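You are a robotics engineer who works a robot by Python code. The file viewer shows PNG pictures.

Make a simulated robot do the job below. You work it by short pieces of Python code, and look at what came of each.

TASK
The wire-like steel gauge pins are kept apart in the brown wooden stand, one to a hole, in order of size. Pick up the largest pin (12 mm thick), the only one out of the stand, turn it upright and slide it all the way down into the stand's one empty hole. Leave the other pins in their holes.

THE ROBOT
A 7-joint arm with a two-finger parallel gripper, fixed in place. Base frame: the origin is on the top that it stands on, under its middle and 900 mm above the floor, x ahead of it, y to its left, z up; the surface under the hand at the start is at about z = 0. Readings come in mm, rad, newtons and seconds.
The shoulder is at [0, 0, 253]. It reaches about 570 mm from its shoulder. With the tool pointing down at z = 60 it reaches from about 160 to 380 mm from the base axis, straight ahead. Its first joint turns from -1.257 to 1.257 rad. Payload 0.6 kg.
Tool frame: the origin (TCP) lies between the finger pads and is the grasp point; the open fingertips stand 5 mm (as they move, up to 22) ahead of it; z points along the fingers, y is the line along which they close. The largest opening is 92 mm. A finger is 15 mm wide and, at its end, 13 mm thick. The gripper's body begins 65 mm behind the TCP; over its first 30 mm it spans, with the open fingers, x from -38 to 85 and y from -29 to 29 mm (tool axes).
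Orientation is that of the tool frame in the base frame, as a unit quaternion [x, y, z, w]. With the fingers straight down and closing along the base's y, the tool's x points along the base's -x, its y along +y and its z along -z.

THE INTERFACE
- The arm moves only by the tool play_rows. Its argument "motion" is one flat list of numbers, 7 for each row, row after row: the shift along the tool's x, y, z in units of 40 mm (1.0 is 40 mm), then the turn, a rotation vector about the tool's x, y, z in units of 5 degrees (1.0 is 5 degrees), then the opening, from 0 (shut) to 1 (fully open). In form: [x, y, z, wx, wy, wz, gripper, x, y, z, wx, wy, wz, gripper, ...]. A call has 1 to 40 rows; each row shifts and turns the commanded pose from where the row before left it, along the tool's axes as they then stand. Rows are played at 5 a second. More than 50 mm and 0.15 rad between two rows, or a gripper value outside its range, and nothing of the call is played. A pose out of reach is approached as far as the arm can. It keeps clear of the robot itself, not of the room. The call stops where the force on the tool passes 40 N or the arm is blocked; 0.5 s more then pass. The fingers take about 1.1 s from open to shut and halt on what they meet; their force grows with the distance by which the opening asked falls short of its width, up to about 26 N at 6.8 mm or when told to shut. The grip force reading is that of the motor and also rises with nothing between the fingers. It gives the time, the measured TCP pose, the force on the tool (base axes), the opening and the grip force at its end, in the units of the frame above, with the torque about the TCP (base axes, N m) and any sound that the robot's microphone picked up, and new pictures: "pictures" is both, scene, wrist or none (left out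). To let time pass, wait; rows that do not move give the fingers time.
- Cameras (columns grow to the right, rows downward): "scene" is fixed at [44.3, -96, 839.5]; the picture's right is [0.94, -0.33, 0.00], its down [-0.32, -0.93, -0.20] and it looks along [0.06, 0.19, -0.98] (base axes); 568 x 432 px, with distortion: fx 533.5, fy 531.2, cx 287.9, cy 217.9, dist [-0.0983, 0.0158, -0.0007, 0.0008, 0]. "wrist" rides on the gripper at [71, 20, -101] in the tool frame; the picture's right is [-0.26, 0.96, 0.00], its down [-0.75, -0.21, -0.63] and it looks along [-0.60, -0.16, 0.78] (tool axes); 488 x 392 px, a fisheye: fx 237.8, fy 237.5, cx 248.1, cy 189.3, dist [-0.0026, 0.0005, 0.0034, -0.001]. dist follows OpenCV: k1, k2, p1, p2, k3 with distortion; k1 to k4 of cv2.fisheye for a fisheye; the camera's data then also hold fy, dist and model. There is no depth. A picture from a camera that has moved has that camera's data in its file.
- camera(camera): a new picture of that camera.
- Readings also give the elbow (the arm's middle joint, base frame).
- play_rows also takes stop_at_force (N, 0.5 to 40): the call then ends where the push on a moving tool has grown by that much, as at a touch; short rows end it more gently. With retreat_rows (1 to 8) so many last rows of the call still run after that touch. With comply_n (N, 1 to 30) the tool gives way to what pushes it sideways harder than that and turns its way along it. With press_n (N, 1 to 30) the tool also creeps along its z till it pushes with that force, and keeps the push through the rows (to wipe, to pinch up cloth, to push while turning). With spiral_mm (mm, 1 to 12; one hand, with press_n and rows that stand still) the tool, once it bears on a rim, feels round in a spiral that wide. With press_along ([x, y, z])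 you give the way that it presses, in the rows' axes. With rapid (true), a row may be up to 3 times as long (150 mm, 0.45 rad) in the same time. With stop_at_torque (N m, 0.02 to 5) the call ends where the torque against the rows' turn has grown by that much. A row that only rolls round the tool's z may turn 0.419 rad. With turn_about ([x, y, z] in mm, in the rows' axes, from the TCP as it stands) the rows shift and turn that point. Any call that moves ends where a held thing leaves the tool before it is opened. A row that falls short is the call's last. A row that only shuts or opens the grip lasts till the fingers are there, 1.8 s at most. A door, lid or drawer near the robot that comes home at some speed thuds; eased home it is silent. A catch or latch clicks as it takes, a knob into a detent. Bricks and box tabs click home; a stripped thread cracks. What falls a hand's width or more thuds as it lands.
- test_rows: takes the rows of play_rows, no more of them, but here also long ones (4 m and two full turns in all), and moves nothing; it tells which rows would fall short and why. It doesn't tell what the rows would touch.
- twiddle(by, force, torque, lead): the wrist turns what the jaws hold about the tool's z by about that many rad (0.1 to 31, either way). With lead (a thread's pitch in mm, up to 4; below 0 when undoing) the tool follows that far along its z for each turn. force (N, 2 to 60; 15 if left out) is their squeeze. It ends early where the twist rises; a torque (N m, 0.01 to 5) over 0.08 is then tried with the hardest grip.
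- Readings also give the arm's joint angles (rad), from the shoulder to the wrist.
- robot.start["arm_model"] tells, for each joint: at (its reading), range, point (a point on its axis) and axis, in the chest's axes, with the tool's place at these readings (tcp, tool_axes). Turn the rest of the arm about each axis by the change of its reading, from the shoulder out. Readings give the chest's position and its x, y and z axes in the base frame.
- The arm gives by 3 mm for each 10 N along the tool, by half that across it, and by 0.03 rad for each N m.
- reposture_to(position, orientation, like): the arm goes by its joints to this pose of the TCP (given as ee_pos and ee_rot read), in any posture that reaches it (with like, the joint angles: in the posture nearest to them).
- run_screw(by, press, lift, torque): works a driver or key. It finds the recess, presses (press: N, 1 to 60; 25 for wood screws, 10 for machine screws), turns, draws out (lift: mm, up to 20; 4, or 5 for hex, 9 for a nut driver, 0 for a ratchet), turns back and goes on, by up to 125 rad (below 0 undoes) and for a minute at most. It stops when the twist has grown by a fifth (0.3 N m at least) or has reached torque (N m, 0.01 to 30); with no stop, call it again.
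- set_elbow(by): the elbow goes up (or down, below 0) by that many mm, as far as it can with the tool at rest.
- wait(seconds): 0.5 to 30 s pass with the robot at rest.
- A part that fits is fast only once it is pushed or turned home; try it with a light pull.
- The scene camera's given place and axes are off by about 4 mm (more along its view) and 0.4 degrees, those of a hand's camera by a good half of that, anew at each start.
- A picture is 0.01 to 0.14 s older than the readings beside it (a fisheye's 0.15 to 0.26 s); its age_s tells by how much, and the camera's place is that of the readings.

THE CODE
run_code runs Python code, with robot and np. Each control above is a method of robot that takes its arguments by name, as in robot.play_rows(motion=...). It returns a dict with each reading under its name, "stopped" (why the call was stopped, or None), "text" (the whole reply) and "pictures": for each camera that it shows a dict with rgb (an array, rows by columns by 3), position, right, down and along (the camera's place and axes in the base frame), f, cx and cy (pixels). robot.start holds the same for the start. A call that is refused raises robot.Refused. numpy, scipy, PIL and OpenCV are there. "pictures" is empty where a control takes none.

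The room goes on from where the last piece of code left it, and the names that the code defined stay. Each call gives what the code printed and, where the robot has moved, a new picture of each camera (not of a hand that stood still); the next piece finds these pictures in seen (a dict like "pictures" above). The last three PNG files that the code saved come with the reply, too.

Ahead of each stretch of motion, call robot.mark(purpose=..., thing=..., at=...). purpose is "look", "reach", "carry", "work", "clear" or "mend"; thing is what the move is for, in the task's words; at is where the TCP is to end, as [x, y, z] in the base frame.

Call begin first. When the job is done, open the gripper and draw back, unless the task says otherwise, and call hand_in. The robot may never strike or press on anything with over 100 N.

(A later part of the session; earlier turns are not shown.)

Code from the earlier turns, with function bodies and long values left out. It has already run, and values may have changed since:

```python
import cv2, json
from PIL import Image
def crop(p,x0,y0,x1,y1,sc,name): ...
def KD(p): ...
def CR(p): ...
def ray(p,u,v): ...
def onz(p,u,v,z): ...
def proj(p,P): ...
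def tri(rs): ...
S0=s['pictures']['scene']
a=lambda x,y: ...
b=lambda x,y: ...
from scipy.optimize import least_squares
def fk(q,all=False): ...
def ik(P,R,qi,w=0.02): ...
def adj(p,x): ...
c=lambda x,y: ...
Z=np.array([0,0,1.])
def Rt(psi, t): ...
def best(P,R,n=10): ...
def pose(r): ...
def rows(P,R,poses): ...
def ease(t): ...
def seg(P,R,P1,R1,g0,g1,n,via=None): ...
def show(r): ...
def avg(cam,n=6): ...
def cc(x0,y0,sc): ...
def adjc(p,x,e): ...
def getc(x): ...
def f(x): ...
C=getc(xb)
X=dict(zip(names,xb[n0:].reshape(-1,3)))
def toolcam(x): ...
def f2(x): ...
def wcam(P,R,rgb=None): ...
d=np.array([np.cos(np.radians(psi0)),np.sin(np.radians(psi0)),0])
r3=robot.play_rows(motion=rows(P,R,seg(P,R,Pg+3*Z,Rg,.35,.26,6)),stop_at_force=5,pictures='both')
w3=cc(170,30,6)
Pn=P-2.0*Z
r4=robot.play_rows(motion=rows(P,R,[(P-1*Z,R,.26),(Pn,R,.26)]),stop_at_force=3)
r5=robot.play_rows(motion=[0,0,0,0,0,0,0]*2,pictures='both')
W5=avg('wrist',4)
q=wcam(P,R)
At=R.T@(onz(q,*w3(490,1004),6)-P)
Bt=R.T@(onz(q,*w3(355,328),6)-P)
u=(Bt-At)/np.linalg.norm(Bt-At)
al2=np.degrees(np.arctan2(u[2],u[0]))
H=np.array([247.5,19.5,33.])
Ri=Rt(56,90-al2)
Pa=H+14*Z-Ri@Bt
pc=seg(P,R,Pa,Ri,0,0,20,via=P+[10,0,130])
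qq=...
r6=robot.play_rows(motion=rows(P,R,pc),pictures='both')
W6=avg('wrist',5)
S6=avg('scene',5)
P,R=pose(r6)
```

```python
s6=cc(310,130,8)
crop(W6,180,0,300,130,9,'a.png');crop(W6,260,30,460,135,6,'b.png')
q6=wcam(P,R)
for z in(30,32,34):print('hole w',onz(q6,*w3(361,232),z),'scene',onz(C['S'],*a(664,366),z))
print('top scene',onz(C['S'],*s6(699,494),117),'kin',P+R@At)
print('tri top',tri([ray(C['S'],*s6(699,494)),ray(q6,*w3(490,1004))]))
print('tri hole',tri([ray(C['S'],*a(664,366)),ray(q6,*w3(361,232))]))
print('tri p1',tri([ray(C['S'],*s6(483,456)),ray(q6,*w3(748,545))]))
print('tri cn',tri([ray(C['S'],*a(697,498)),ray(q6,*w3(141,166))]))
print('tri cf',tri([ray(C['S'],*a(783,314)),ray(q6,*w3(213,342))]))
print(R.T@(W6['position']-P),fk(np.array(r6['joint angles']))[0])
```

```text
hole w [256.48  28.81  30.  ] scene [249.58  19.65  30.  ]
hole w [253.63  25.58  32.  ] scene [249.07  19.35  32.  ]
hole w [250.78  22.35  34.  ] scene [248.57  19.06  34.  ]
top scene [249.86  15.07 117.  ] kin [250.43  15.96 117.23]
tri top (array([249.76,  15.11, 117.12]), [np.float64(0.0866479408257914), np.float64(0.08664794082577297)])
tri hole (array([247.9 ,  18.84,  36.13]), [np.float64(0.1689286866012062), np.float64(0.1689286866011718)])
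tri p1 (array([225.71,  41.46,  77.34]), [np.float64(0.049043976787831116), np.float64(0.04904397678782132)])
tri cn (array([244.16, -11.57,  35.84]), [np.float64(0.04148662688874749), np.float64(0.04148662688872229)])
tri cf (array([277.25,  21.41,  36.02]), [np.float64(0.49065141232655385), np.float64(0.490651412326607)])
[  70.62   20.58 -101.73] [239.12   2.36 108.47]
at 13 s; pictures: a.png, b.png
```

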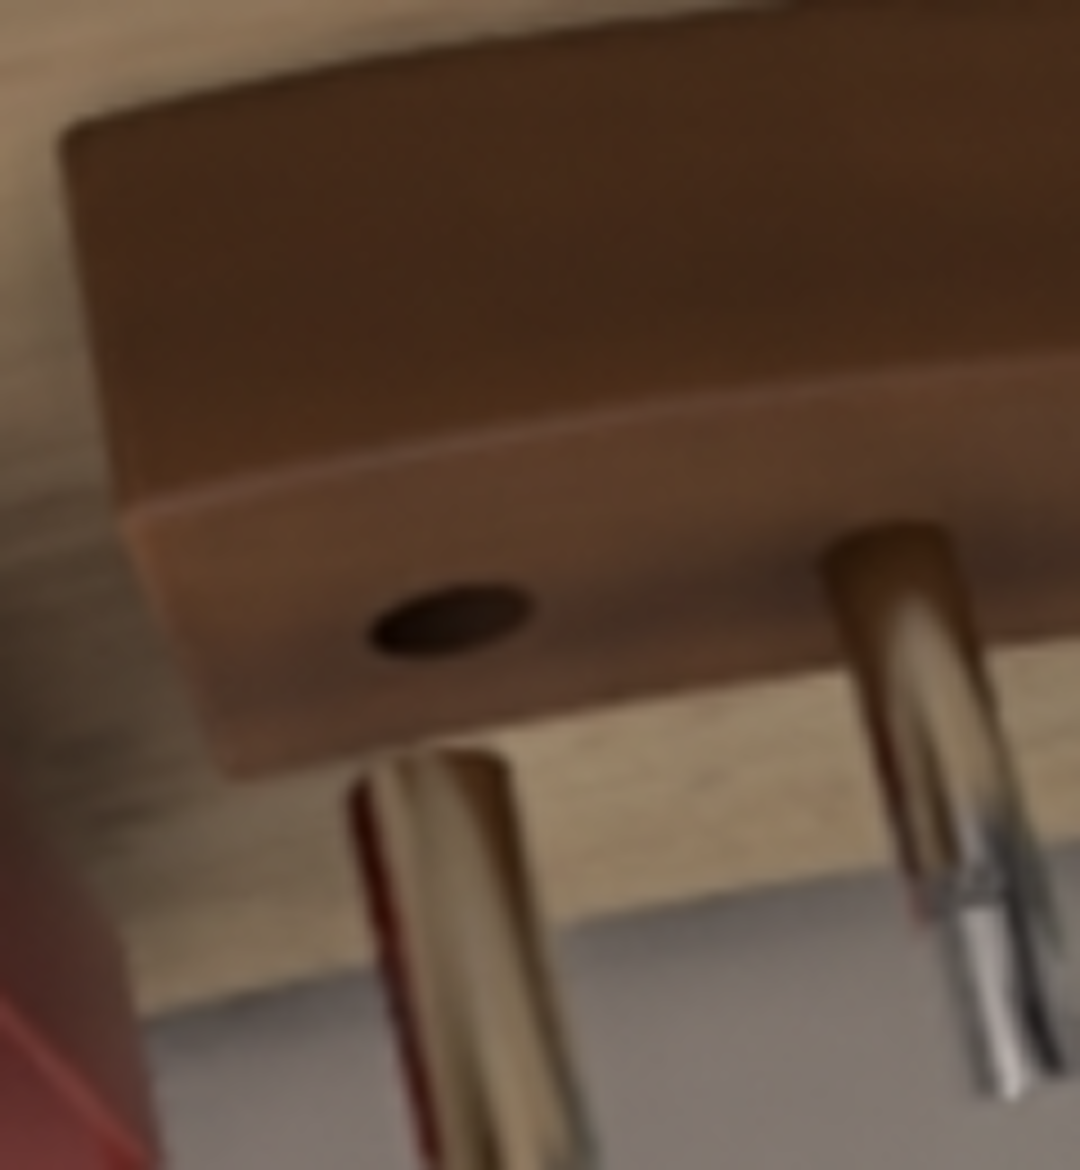

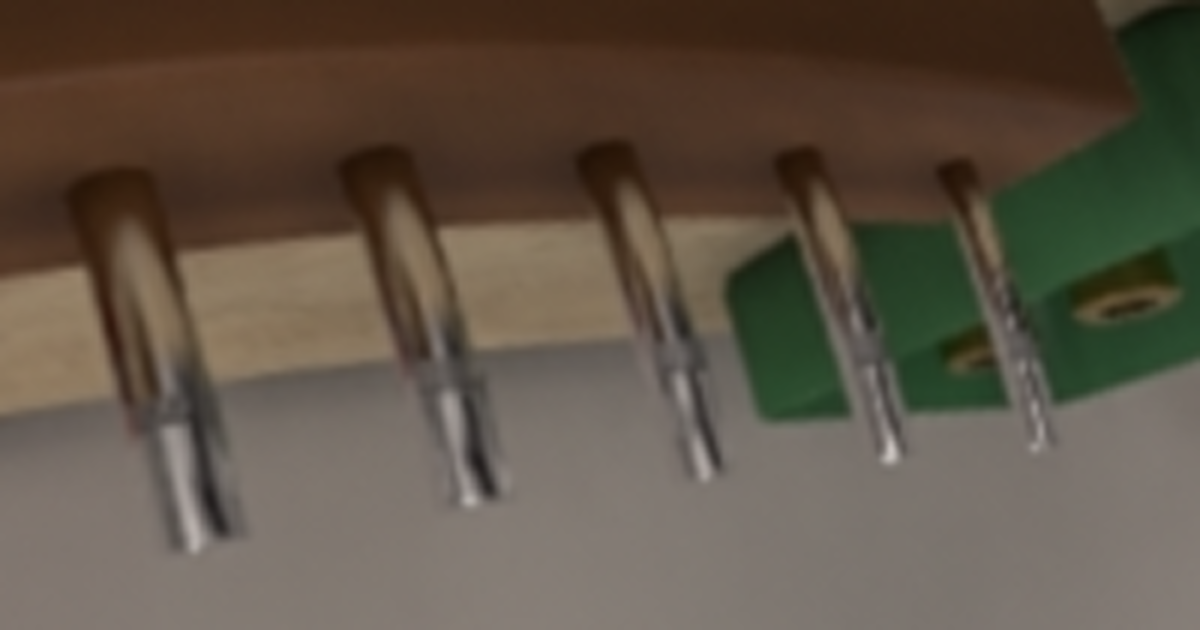

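```python
H=np.array([247.9,18.84,36.1])
def rect(q,img,name,sr=(-25,45),zr=(-5,125),sc=10):
    v=H-q['position'];v[2]=0;v/=np.linalg.norm(v);l=np.cross(Z,v)
    ss,zz=np.meshgrid(np.arange(sr[0],sr[1],1/sc),np.arange(zr[1],zr[0],-1/sc))
    Pp=np.r_[H[:2],0]+ss.reshape(-1,1)*l+zz.reshape(-1,1)*Z
    uv=proj(q,Pp).reshape(*ss.shape,2).astype(np.float32)
    im=cv2.remap(img,uv[...,0],uv[...,1],cv2.INTER_CUBIC);o=np.clip(im*1.5,0,255).astype(np.uint8)
    for s_ in(-6,6):o[::4,int((s_-sr[0])*sc)]=(0,255,255)
    Image.fromarray(o).save(name);return im,v,l
im,v,l=rect(q6,W6['rgb'],'a.png');print(v,l)
from scipy.ndimage import gaussian_filter1d as gf
from scipy.signal import find_peaks
def edges(im,zs,s0=-25,z1=125):
    for z in zs:
        i=int((z1-z)*10);row=im[i-4:i+5].astype(float).mean(0);g=np.linalg.norm(gf(row,2,axis=0,order=1),axis=1)
        pk=find_peaks(g,height=.5)[0];print(z,[(round(float(k/10+s0),1),round(float(g[k]),1)) for k in pk if abs(k/10+s0)<14])
edges(im,(36.1,48,50,55,60,65,70,75,80,85,112,115))
```

```text
[0.66 0.75 0.  ] [-0.75  0.66  0.  ]
36.1 [(-5.5, 5.7), (-3.6, 0.9), (-1.6, 0.5), (-1.0, 0.5), (5.9, 3.5)]
48 [(-9.4, 9.7), (-7.8, 10.6), (-5.8, 5.0), (-4.5, 2.3), (-2.1, 4.1), (-0.1, 1.6), (1.7, 12.7), (3.6, 0.6), (6.4, 0.9), (8.4, 0.6)]
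50 [(-9.6, 10.1), (-8.0, 10.2), (-5.7, 3.0), (-4.3, 1.4), (-3.7, 1.1), (-1.8, 5.0), (0.1, 1.9), (1.6, 12.3), (10.0, 0.6), (11.1, 0.6)]
55 [(-11.4, 0.6), (-9.5, 10.7), (-7.9, 9.9), (-6.1, 1.9), (-4.0, 1.2), (-0.9, 6.1), (1.4, 11.1)]
60 [(-11.6, 1.1), (-9.7, 9.8), (-8.1, 7.4), (-6.4, 1.5), (-5.1, 1.0), (-3.8, 1.8), (-0.6, 6.2), (1.1, 6.9), (4.0, 1.1), (13.6, 0.5)]
65 [(-9.6, 9.2), (-8.0, 7.7), (-6.6, 1.4), (-4.2, 3.5), (-2.5, 1.0), (-0.5, 6.2), (1.2, 5.6), (3.9, 0.6)]
70 [(-11.2, 0.8), (-9.5, 12.5), (-8.0, 8.5), (-6.5, 2.6), (-4.3, 6.6), (-2.2, 1.8), (-0.3, 5.6), (1.4, 6.8)]
75 [(-9.5, 8.2), (-8.2, 4.9), (-6.3, 4.6), (-5.8, 4.8), (-4.5, 9.7), (-2.1, 3.4), (0.1, 4.2), (1.7, 5.6)]
80 [(-8.6, 3.2), (-6.8, 5.5), (-4.4, 9.6), (-2.0, 7.3), (0.4, 3.8), (1.8, 5.5)]
85 [(-7.8, 6.7), (-5.4, 6.7), (-2.2, 11.5), (-0.7, 7.2), (1.7, 4.6)]
112 [(-13.7, 1.6), (-12.1, 13.1), (-9.5, 5.1), (-7.5, 4.9), (-6.0, 15.9), (-4.7, 19.4), (-2.9, 3.7), (-1.6, 3.2), (3.9, 1.3), (6.1, 2.1), (8.0, 0.6), (13.4, 2.2)]
115 [(-12.9, 14.4), (-9.4, 4.6), (-7.5, 3.7), (-5.9, 22.3), (-4.6, 22.8), (-2.9, 6.3), (-1.5, 6.7), (2.3, 1.3), (3.2, 0.6), (5.2, 3.2), (13.3, 3.7)]
at 13 s; pictures: a.png
```

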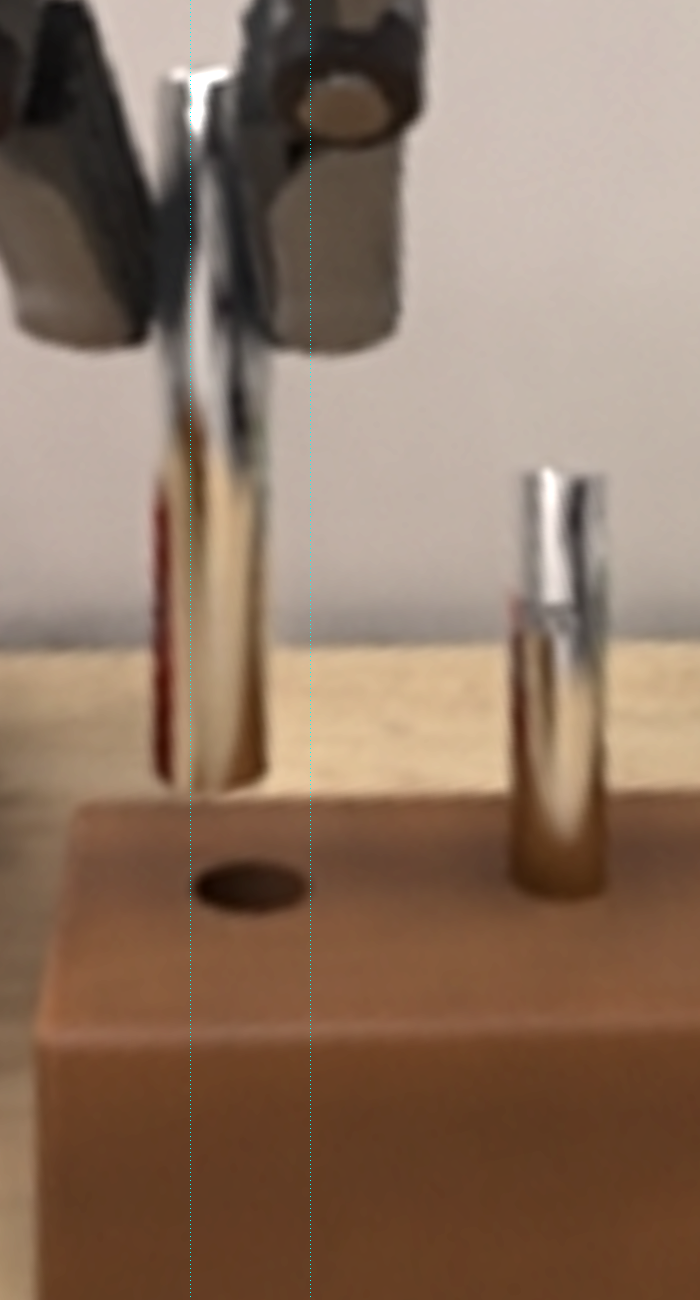

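```python
D=4.1*l+1.35*v-8*Z
robot.mark(purpose='carry',thing='largest pin',at=[float(x) for x in P+D])
r7=robot.play_rows(motion=rows(P,R,seg(P,R,P+D,R,0,0,3)));show(r7)
W7=avg('wrist',5);S7=avg('scene',6);crop(S7,310,130,440,260,8,'b.png')
print(pose(r7)[0]-P,D,fk(np.array(r7['joint angles']))[0]-fk(np.array(r6['joint angles']))[0],W7['position']-W6['position'])
P6,R6=P,R
P,R=pose(r7);q7=wcam(P,R)
im,v,l=rect(q7,W7['rgb'],'a.png');edges(im,(35,36,37,42,45,50,55,60,65))
```

```text
time_s: 14.1
ee_pos: [236.4, 6.1, 100.6]
ee_rot: [-0.413, 0.777, 0.223, 0.42]
force: [-0.6, 0.0, -1.6]
moment: [0.01, -0.04, -0.01]
width: 11.8
grip_force: 26.2
joint angles: [0.616, 0.848, -0.344, 2.231, -1.253, 0.241, -1.623]
elbow: [123.5, -96.2, 362.7]
joints allow a turn about the tool's z of: [4.538, -1.396]
chest position: [-0.2, -0.2, 253.5]
chest axes: [[1.0, 0.0, 0.0], [0.0, 1.0, 0.0], [0.0, 0.0, 1.0]]
[-4.   4.9 -8.1] [-2.17  3.73 -8.  ] [-1.71  3.38 -7.51] [-2.   3.8 -8.2]
35 [(-2.1, 5.2), (2.4, 0.5), (3.7, 0.6), (9.2, 3.0)]
36 [(-13.7, 1.3), (-1.7, 2.2), (-1.0, 2.0), (4.7, 0.7), (6.4, 0.9), (7.8, 1.1), (8.6, 1.5), (8.9, 1.5)]
37 [(-13.6, 1.0), (-3.4, 0.5), (-1.8, 0.8), (-1.0, 1.0), (1.1, 0.6), (1.6, 0.7), (5.7, 0.7), (6.3, 0.8), (7.0, 1.0), (8.1, 0.6)]
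42 [(-13.6, 1.8), (-12.8, 1.2), (-8.1, 0.6), (-3.0, 4.1), (-1.4, 3.3), (0.1, 1.3), (6.6, 1.4), (8.3, 5.1), (9.9, 0.9), (11.8, 0.6), (13.0, 0.5)]
45 [(-13.1, 0.5), (-10.5, 0.6), (-5.0, 0.5), (-3.1, 10.1), (-1.5, 8.7), (0.2, 4.3), (1.5, 2.4), (4.1, 2.9), (6.6, 2.2), (8.1, 12.7), (10.1, 0.5)]
50 [(-5.0, 0.6), (-3.1, 11.1), (-1.3, 9.6), (0.4, 1.9), (2.2, 1.3), (5.4, 5.4), (7.8, 10.0)]
55 [(-13.5, 0.6), (-11.8, 0.6), (-10.6, 0.6), (-6.8, 0.6), (-3.2, 7.9), (-1.2, 7.3), (0.0, 1.2), (1.3, 1.1), (2.6, 1.8), (5.8, 6.7), (7.6, 7.4), (9.3, 0.9), (11.2, 0.8)]
60 [(-3.2, 8.3), (-1.4, 7.5), (0.0, 1.2), (2.2, 3.8), (3.8, 1.0), (5.9, 6.8), (7.6, 7.6)]
65 [(-4.8, 0.7), (-3.1, 12.1), (-1.6, 8.1), (0.5, 2.4), (2.1, 6.6), (4.1, 1.6), (6.5, 5.1), (8.2, 6.6)]
at 14 s; pictures: scene, wrist, b.png, a.png
```

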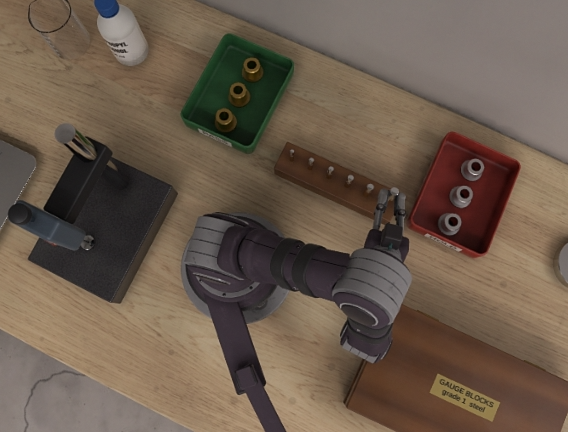

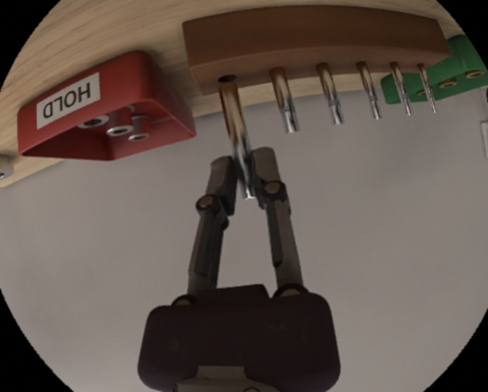

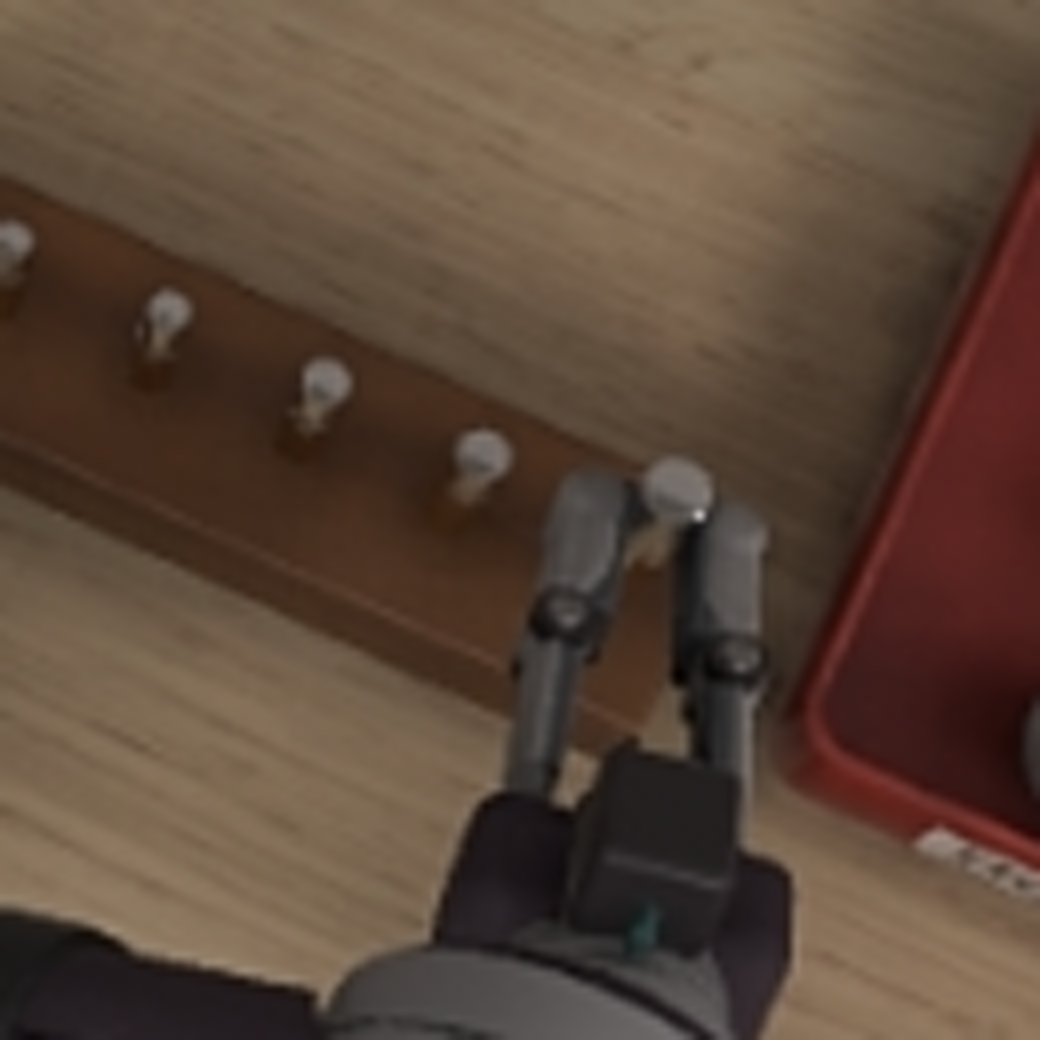

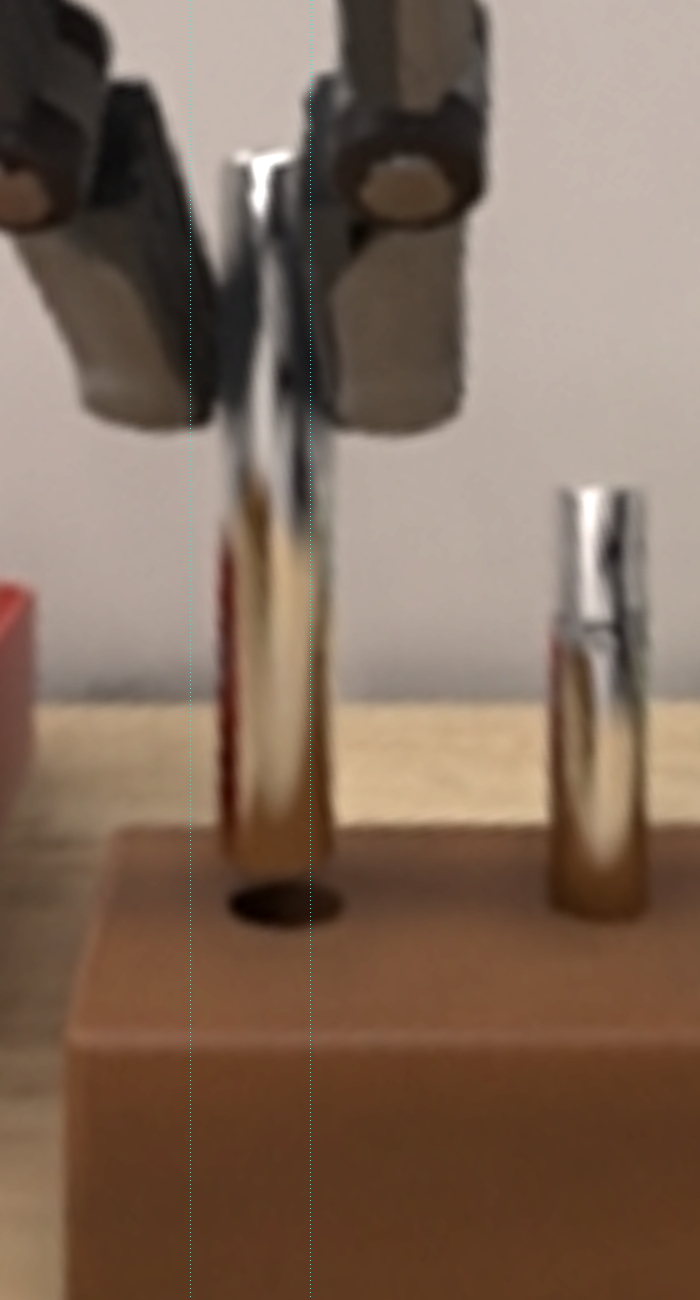

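```python
g=S0['rgb'].astype(float).mean(2);u0,v0=a(664,366);yy,xx=np.mgrid[:432,:568]
m=np.hypot(xx-u0,yy-v0)<6;bg=np.median(g[(np.hypot(xx-u0,yy-v0)<8)&~m]);w=np.clip(bg-g,0,None)*m;hu=((w*xx).sum()/w.sum(),(w*yy).sum()/w.sum());print(hu,(u0,v0))
Hs=onz(C['S'],*hu,35);T=onz(C['S'],*s6(678,489.5),109.7);print(Hs,T,(T-Hs)@v,(T-Hs)@l)
for pt,z in(((483,456),76.3),((327,382),76.3),((169,311),76.3)):
    p=onz(C['S'],*s6(*pt),z);print(p,(p-Hs)@v,(p-Hs)@l)
for rx in(r3,r4,r5):print('grasp tilt',np.degrees(np.arccos(-pose(rx)[1][2,2])),np.degrees(np.arccos(-fk(np.array(rx['joint angles']))[1][2,2])))
for rx in(r6,r7):print('now',np.degrees(np.arcsin(-pose(rx)[1][2,2])),np.degrees(np.arcsin(-fk(np.array(rx['joint angles']))[1][2,2])))
print(np.degrees((R@u)@v),np.degrees((R@u)@l))
crop(S7,360,175,415,220,18,'a.png')
o=np.hstack([cv2.resize(Wx['rgb'][70:210,210:270],None,fx=8,fy=8,interpolation=cv2.INTER_CUBIC) for Wx in(W5,W6,W7)]);Image.fromarray(o).save('b.png')
```

```text
(np.float64(384.527267467091), np.float64(201.93736438593953)) (384.42857142857144, 201.85714285714286)
[248.42  18.74  35.  ] [248.69  18.24 109.7 ] -0.16401289928527055 -0.5389826273262899
[226.    41.64  76.3 ] 0.8494214716907683 32.032595891843506
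[203.65  64.5   76.3 ] 1.7206185678567818 63.998029184634355
[180.65  87.08  76.3 ] 1.9348560118087748 96.22402751662186
grasp tilt 33.41801396869576 33.33693056397969
grasp tilt 33.41801396869576 33.331051485287375
grasp tilt 33.41801396869576 33.30723402734578
now 33.04621818742746 33.18688111183911
now 33.22546253686245 33.163963702594906
-0.00843551210661971 1.1817206806910583
at 14 s; pictures: a.png, b.png
```

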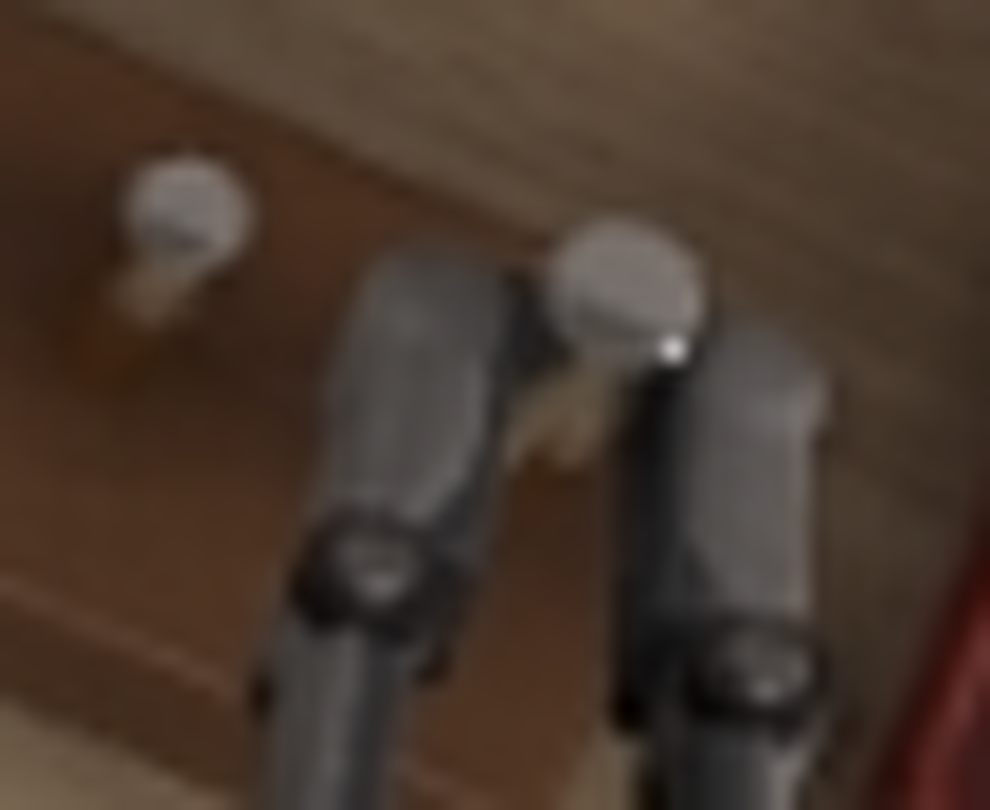

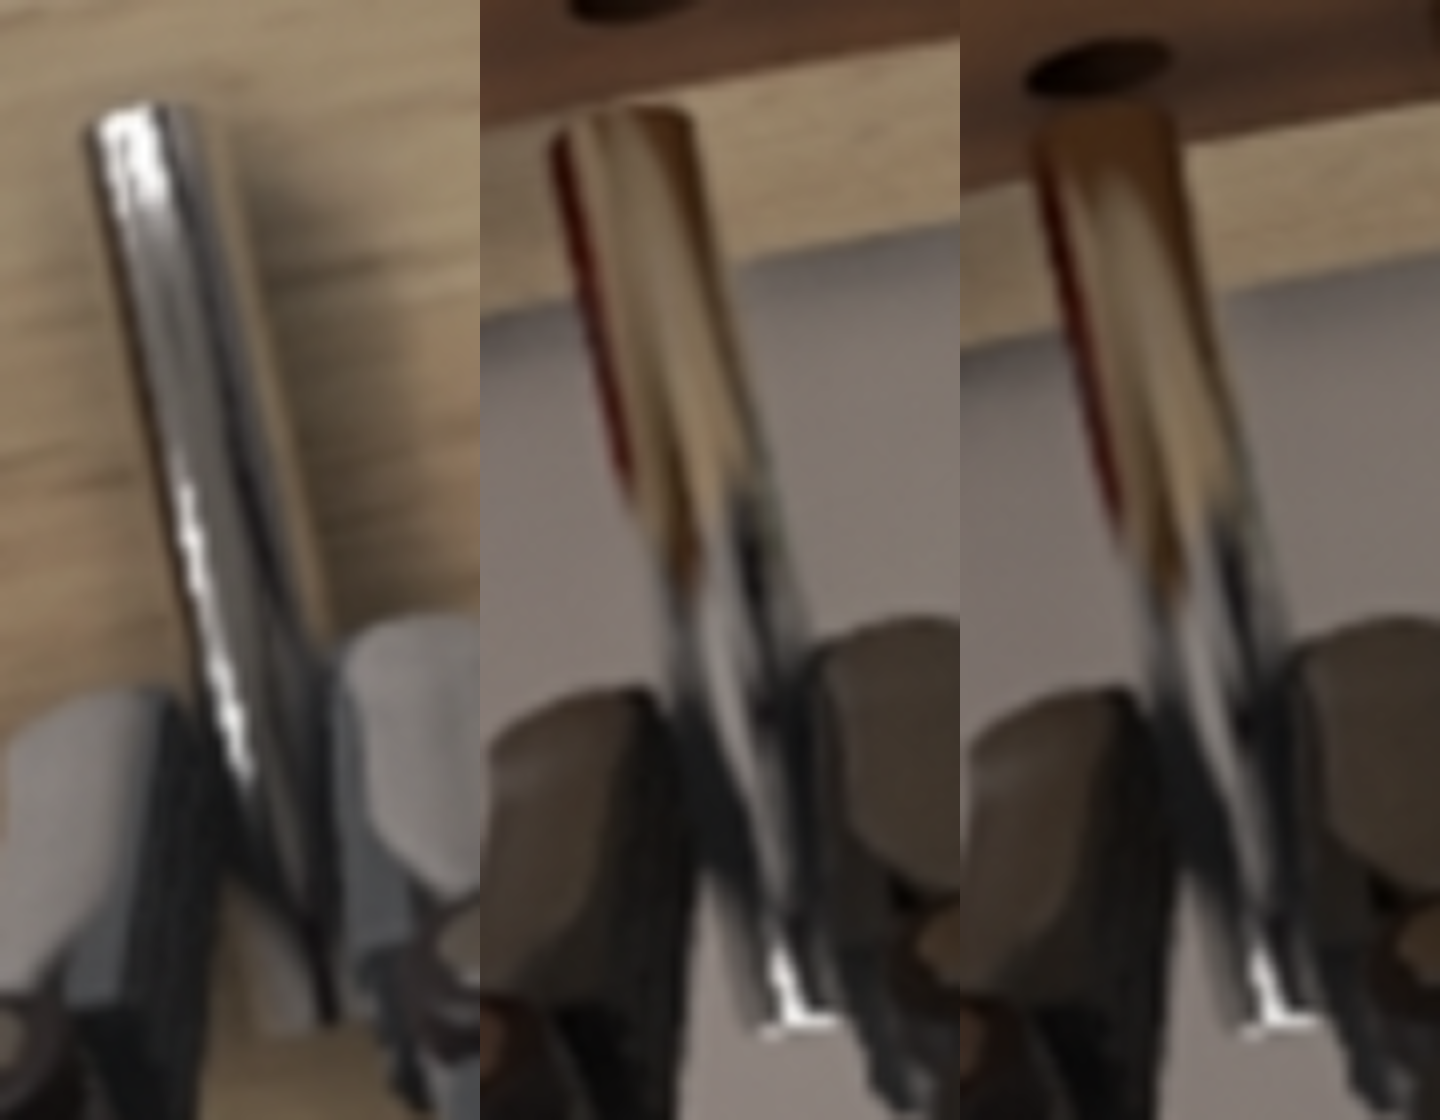

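```python
robot.mark(purpose='carry',thing='largest pin',at=[float(x) for x in P+l-33*Z])
ps=[(P+1.0*l-.2*v-k*Z,R,0) for k in(1,2,3,4,5,6,7,8,9,10)]
r8=robot.play_rows(motion=rows(P,R,ps),stop_at_force=3.5);show(r8)
W8=avg('wrist',5);print(W8['position']-W7['position'])
P,R=pose(r8);q8=wcam(P,R)
im,_,_=rect(q8,W8['rgb'],'a.png')
```

```text
time_s: 16.2
ee_pos: [236.4, 6.5, 95.9]
ee_rot: [-0.413, 0.776, 0.224, 0.42]
force: [-0.5, 1.3, 1.0]
moment: [0.07, 0.03, 0.01]
width: 11.8
grip_force: 25.8
joint angles: [0.668, 0.862, -0.278, 2.232, -1.201, 0.239, -1.651]
elbow: [119.0, -105.8, 358.6]
joints allow a turn about the tool's z of: [4.712, -1.396]
chest position: [-0.2, -0.2, 253.5]
chest axes: [[1.0, 0.0, 0.0], [0.0, 1.0, 0.0], [0.0, 0.0, 1.0]]
stopped in row 8: the force on the tool changed by as much as was asked; the commanded pose now lies on the row's line, as far along as the tool got
[-1.2  0.6 -6.2]
at 16 s; pictures: scene, wrist, a.png
```

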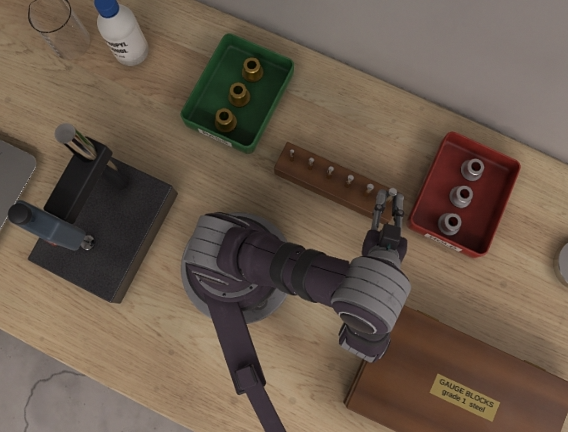

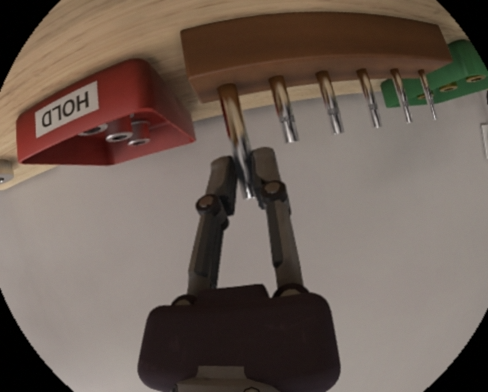

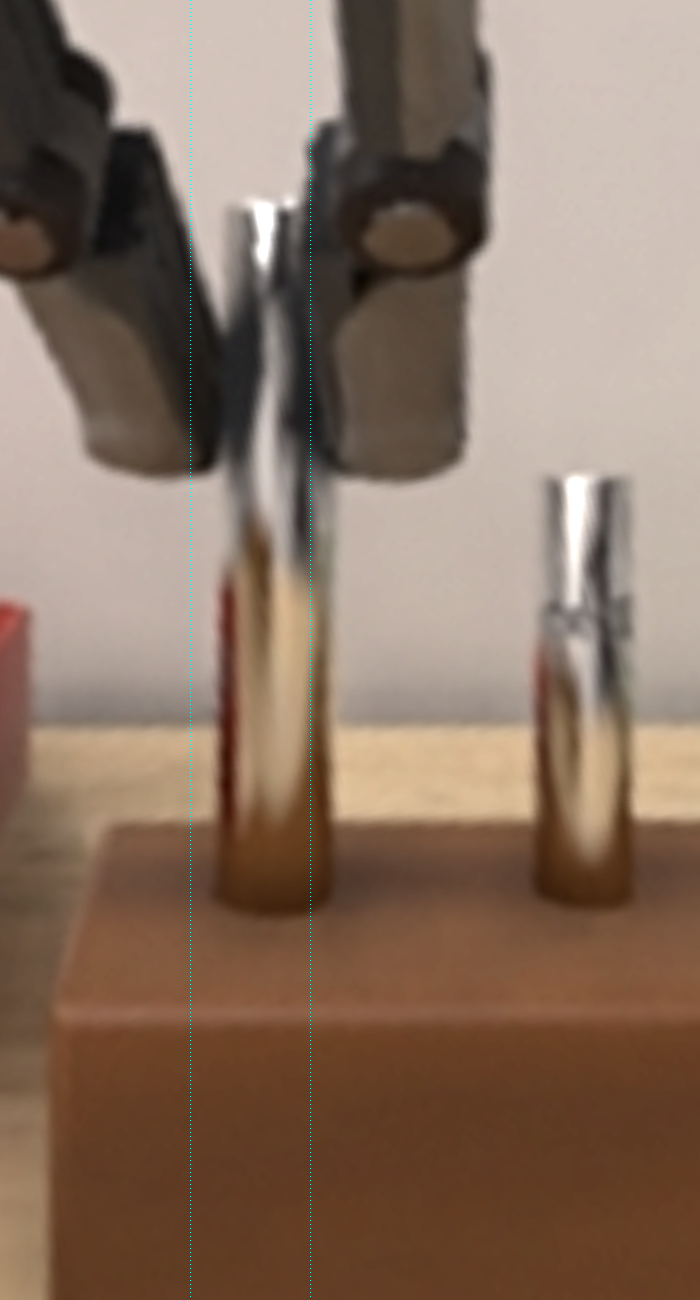

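```python
r9=robot.wait(seconds=0.8);show(r9)
S8=avg('scene',6);crop(S8,360,175,415,220,18,'a.png')
o=np.hstack([cv2.resize(np.clip(Wx['rgb'][60:110,205:260]*1.8,0,255).astype(np.uint8),None,fx=12,fy=12,interpolation=cv2.INTER_CUBIC) for Wx in(W7,W8)]);Image.fromarray(o).save('b.png')
```

```text
time_s: 17.0
ee_pos: [236.4, 6.5, 95.9]
ee_rot: [-0.413, 0.777, 0.223, 0.42]
force: [-1.1, 0.3, -0.1]
mean force: [-0.21, 0.53, 0.53]
moment: [0.04, 0.06, 0.0]
width: 11.8
grip_force: 26.3
joint angles: [0.667, 0.862, -0.278, 2.232, -1.201, 0.237, -1.651]
elbow: [119.0, -105.8, 358.6]
chest position: [-0.2, -0.2, 253.5]
chest axes: [[1.0, 0.0, 0.0], [0.0, 1.0, 0.0], [0.0, 0.0, 1.0]]
at 17 s; pictures: scene, wrist, a.png, b.png
```

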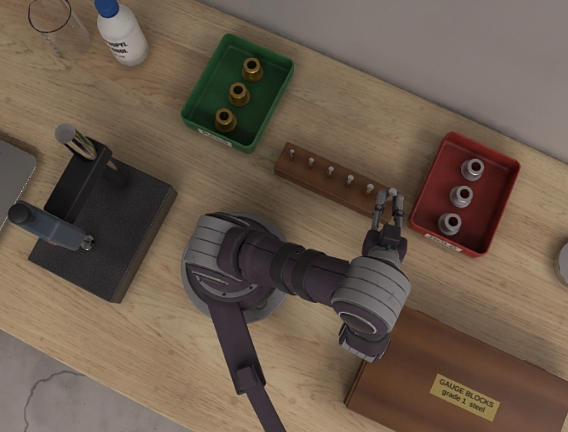

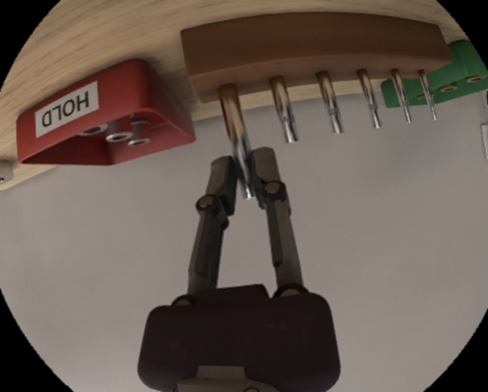

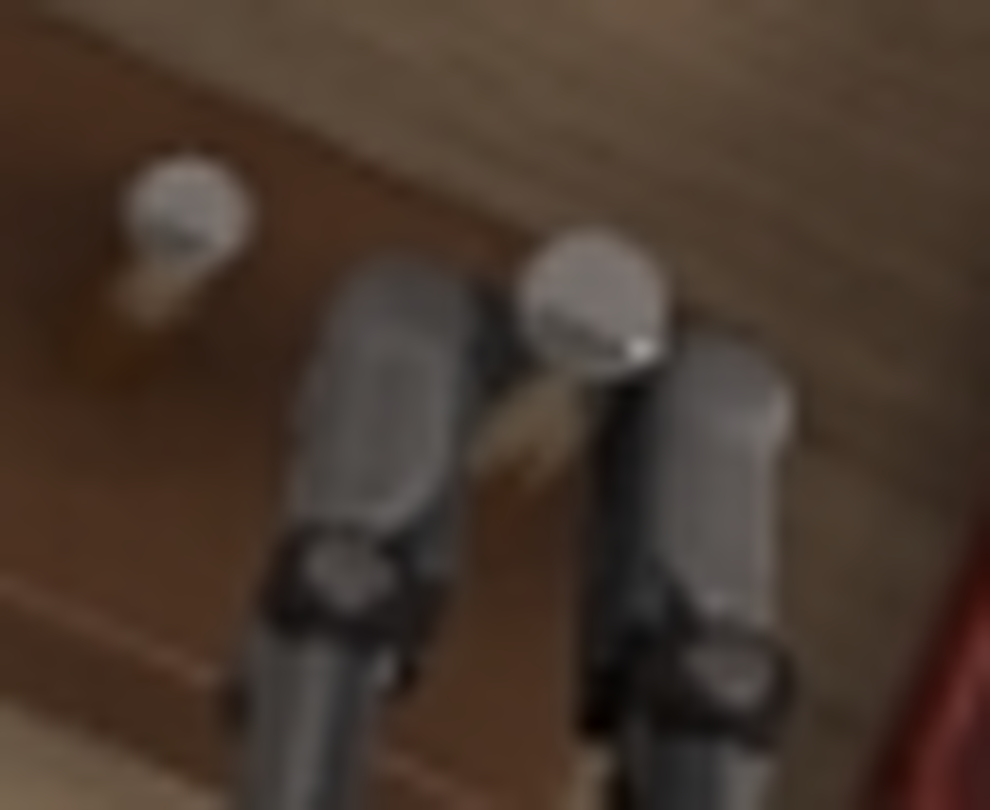

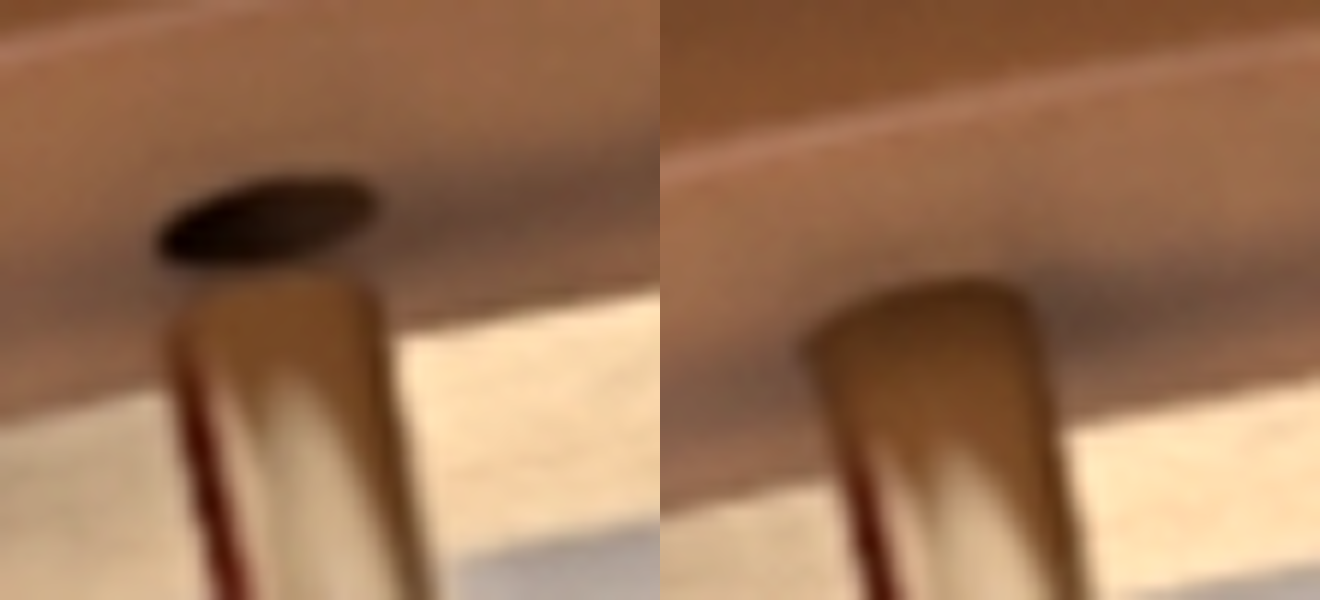

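```python
dd=np.array([-.25,.45,0])
ps=[(P+dd-k*Z,R,0) for k in(.2,.8,1.6,2.5,3.5,5,7,9,11,13)]
r10=robot.play_rows(motion=rows(P,R,ps),stop_at_force=6);show(r10)
W10=avg('wrist',5);print(W10['position']-W8['position'])
P,R=pose(r10)
im,_,_=rect(wcam(P,R),W10['rgb'],'a.png')
```

```text
time_s: 18.6
ee_pos: [234.0, 5.7, 95.6]
ee_rot: [-0.413, 0.776, 0.223, 0.421]
force: [-0.7, 0.1, 0.7]
moment: [0.01, 0.02, -0.01]
width: 11.8
grip_force: 25.6
joint angles: [0.668, 0.862, -0.279, 2.239, -1.201, 0.237, -1.658]
elbow: [120.0, -104.9, 362.4]
joints allow a turn about the tool's z of: [4.712, -1.222]
chest position: [-0.2, -0.2, 253.5]
chest axes: [[1.0, 0.0, 0.0], [0.0, 1.0, 0.0], [0.0, 0.0, 1.0]]
stopped in row 5: the force on the tool changed by as much as was asked; the commanded pose now lies on the row's line, as far along as the tool got
[-1.1 -0.5  1.6]
at 19 s; pictures: scene, wrist, a.png
```

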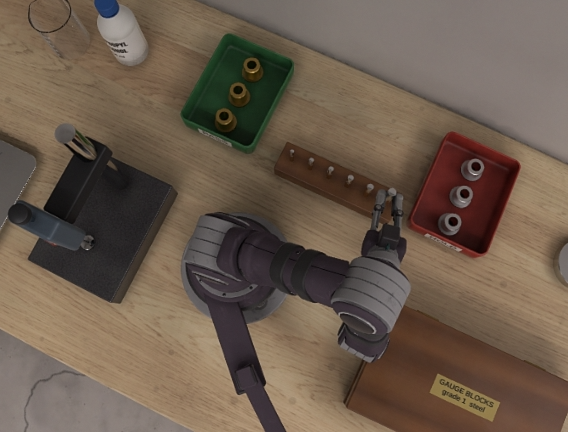

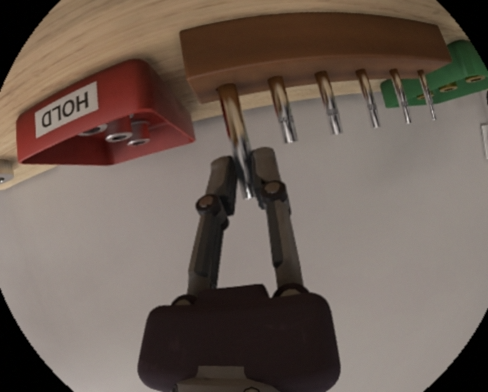

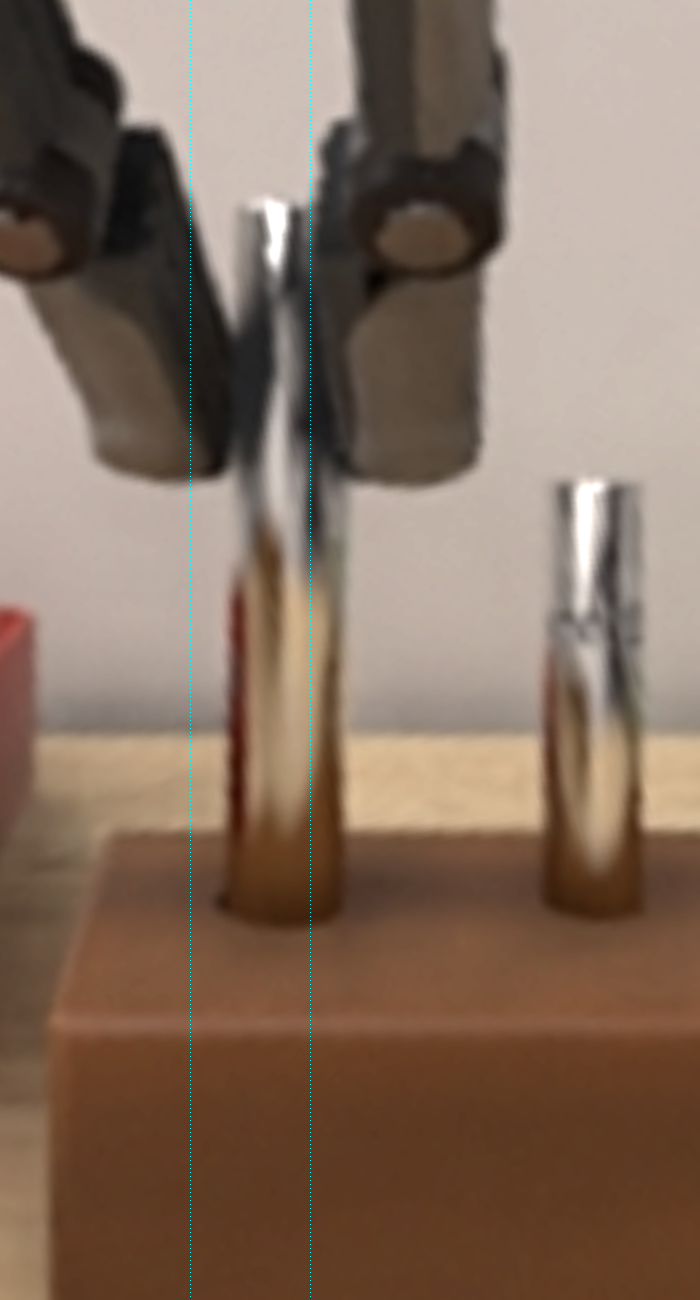

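```python
from scipy.ndimage import map_coordinates as mc, gaussian_filter as gfl
# stand frame
e1=np.array([-.702,.712,0]);e1/=np.linalg.norm(e1);e2=np.cross(e1,Z);print(e1,e2)
def samp(q,img,Pp):
    uv=proj(q,Pp);return np.stack([mc(img[...,k].astype(float),[uv[:,1],uv[:,0]],order=3,mode='nearest') for k in range(3)],-1)
def top(q,img,sc=10,s1=(-25,45),s2_=(-30,30)):
    aa,bb=np.meshgrid(np.arange(*s1,1/sc),np.arange(s2_[1],s2_[0],-1/sc))
    return samp(q,img,H+aa.reshape(-1,1)*e1+bb.reshape(-1,1)*e2).reshape(*aa.shape,3)
# register each view to view 6 on the stand's edges and the other pins
pts=[]
for a1 in np.r_[np.arange(-24,-9,.7),np.arange(12,22,.7),np.arange(44,54,.7)]:
    for b1 in np.arange(-23,28,1.):pts.append(H+a1*e1+b1*e2)
for a1 in np.arange(-24,70,.8):
    for z in np.arange(0,5,.7):pts.append(H+a1*e1-23.5*e2-z*Z)
    for b1 in np.arange(-23,-16,1.):pts.append(H+a1*e1+b1*e2)
for a1 in np.arange(-24,-14,.6):
    for z in np.arange(5,33,1):pts.append(H+a1*e1-23.5*e2-z*Z)
for k in range(1,6):
    for a1 in np.arange(-8,8,.6):
        for z in np.r_[np.arange(-3,5,.7),np.arange(33,44,.7)]:pts.append(H+(32.2*k+a1)*e1+z*Z)
pts=np.array(pts)
def hp(img):
    g=np.log(img.astype(float)+10);return gfl(g,(.7,.7,0))-gfl(g,(3,3,0))
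ref=samp(q6,hp(W6['rgb']),pts)
def reg(q,img):
    h=hp(img)
    def fr(x):
        uv=proj(adj(q,x),pts);return (np.stack([mc(h[...,k],[uv[:,1],uv[:,0]],order=1,mode='nearest') for k in range(3)],-1)-ref).ravel()
    c0=min(([*(i*e1+k*Z),0,0,0] for i in np.arange(-4,4.1,1) for k in np.arange(-3,3.1,1)),key=lambda x:np.sum(fr(np.array(x))**2))
    r=least_squares(fr,np.array(c0,float),loss='soft_l1',f_scale=.03);print(r.x,r.cost);return adj(q,r.x)
Q={6:q6,7:reg(q7,W7['rgb']),8:reg(q8,W8['rgb']),10:reg(wcam(P,R),W10['rgb'])}
IM={6:W6,7:W7,8:W8,10:W10}
def toppic(k):
    t=top(Q[k],IM[k]['rgb']);o=np.clip(t*1.8,0,255).astype(np.uint8).copy()
    for th_ in np.arange(0,360,8):cv2.circle(o,(int(250+61*np.cos(np.radians(th_))),int(300+61*np.sin(np.radians(th_)))),1,(0,255,255),-1)
    col=t[:,235:265].mean(1);g=np.linalg.norm(gf(col,4,axis=0,order=1),axis=1);pk=find_peaks(g,height=.25)[0]
    print(k,'cam',(Q[k]['position']-H)@np.c_[e1,e2,Z],[(round(float(30-j/10),1),round(float(g[j]),1)) for j in pk])
    return o
oo=[toppic(k) for k in Q];Image.fromarray(np.vstack([np.hstack(oo[:2]),np.hstack(oo[2:])])).save('a.png')
```

```text
[-0.7   0.71  0.  ] [ 0.71  0.7  -0.  ]
[ 3.06 -1.91  0.7   0.14 -0.27  0.06] 9.034955335226305
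[ 2.42 -1.25 -0.72  0.23 -0.3   0.21] 11.827457645565682
[ 4.13 -0.43 -0.32  0.24 -0.23  0.28] 11.650012716062252
6 cam [  -9.41 -139.9    65.1 ] [(29.4, 0.4), (25.4, 3.0), (22.3, 2.4), (6.2, 2.0), (-5.0, 2.9), (-23.9, 0.9), (-26.3, 1.5)]
7 cam [  -6.71 -138.5    58.15] [(26.3, 0.5), (6.5, 1.5), (-4.7, 2.5), (-24.0, 0.7), (-26.6, 1.3)]
8 cam [  -5.7  -138.19   51.86] [(28.8, 0.5), (23.7, 0.4), (5.1, 0.3), (-5.6, 1.6), (-12.6, 0.3), (-24.1, 0.7), (-27.0, 1.3)]
10 cam [  -5.05 -138.66   51.82] [(28.7, 0.5), (3.0, 0.3), (-5.9, 1.4), (-12.0, 0.3), (-24.1, 0.8), (-27.0, 1.3)]
at 19 s; pictures: a.png
```

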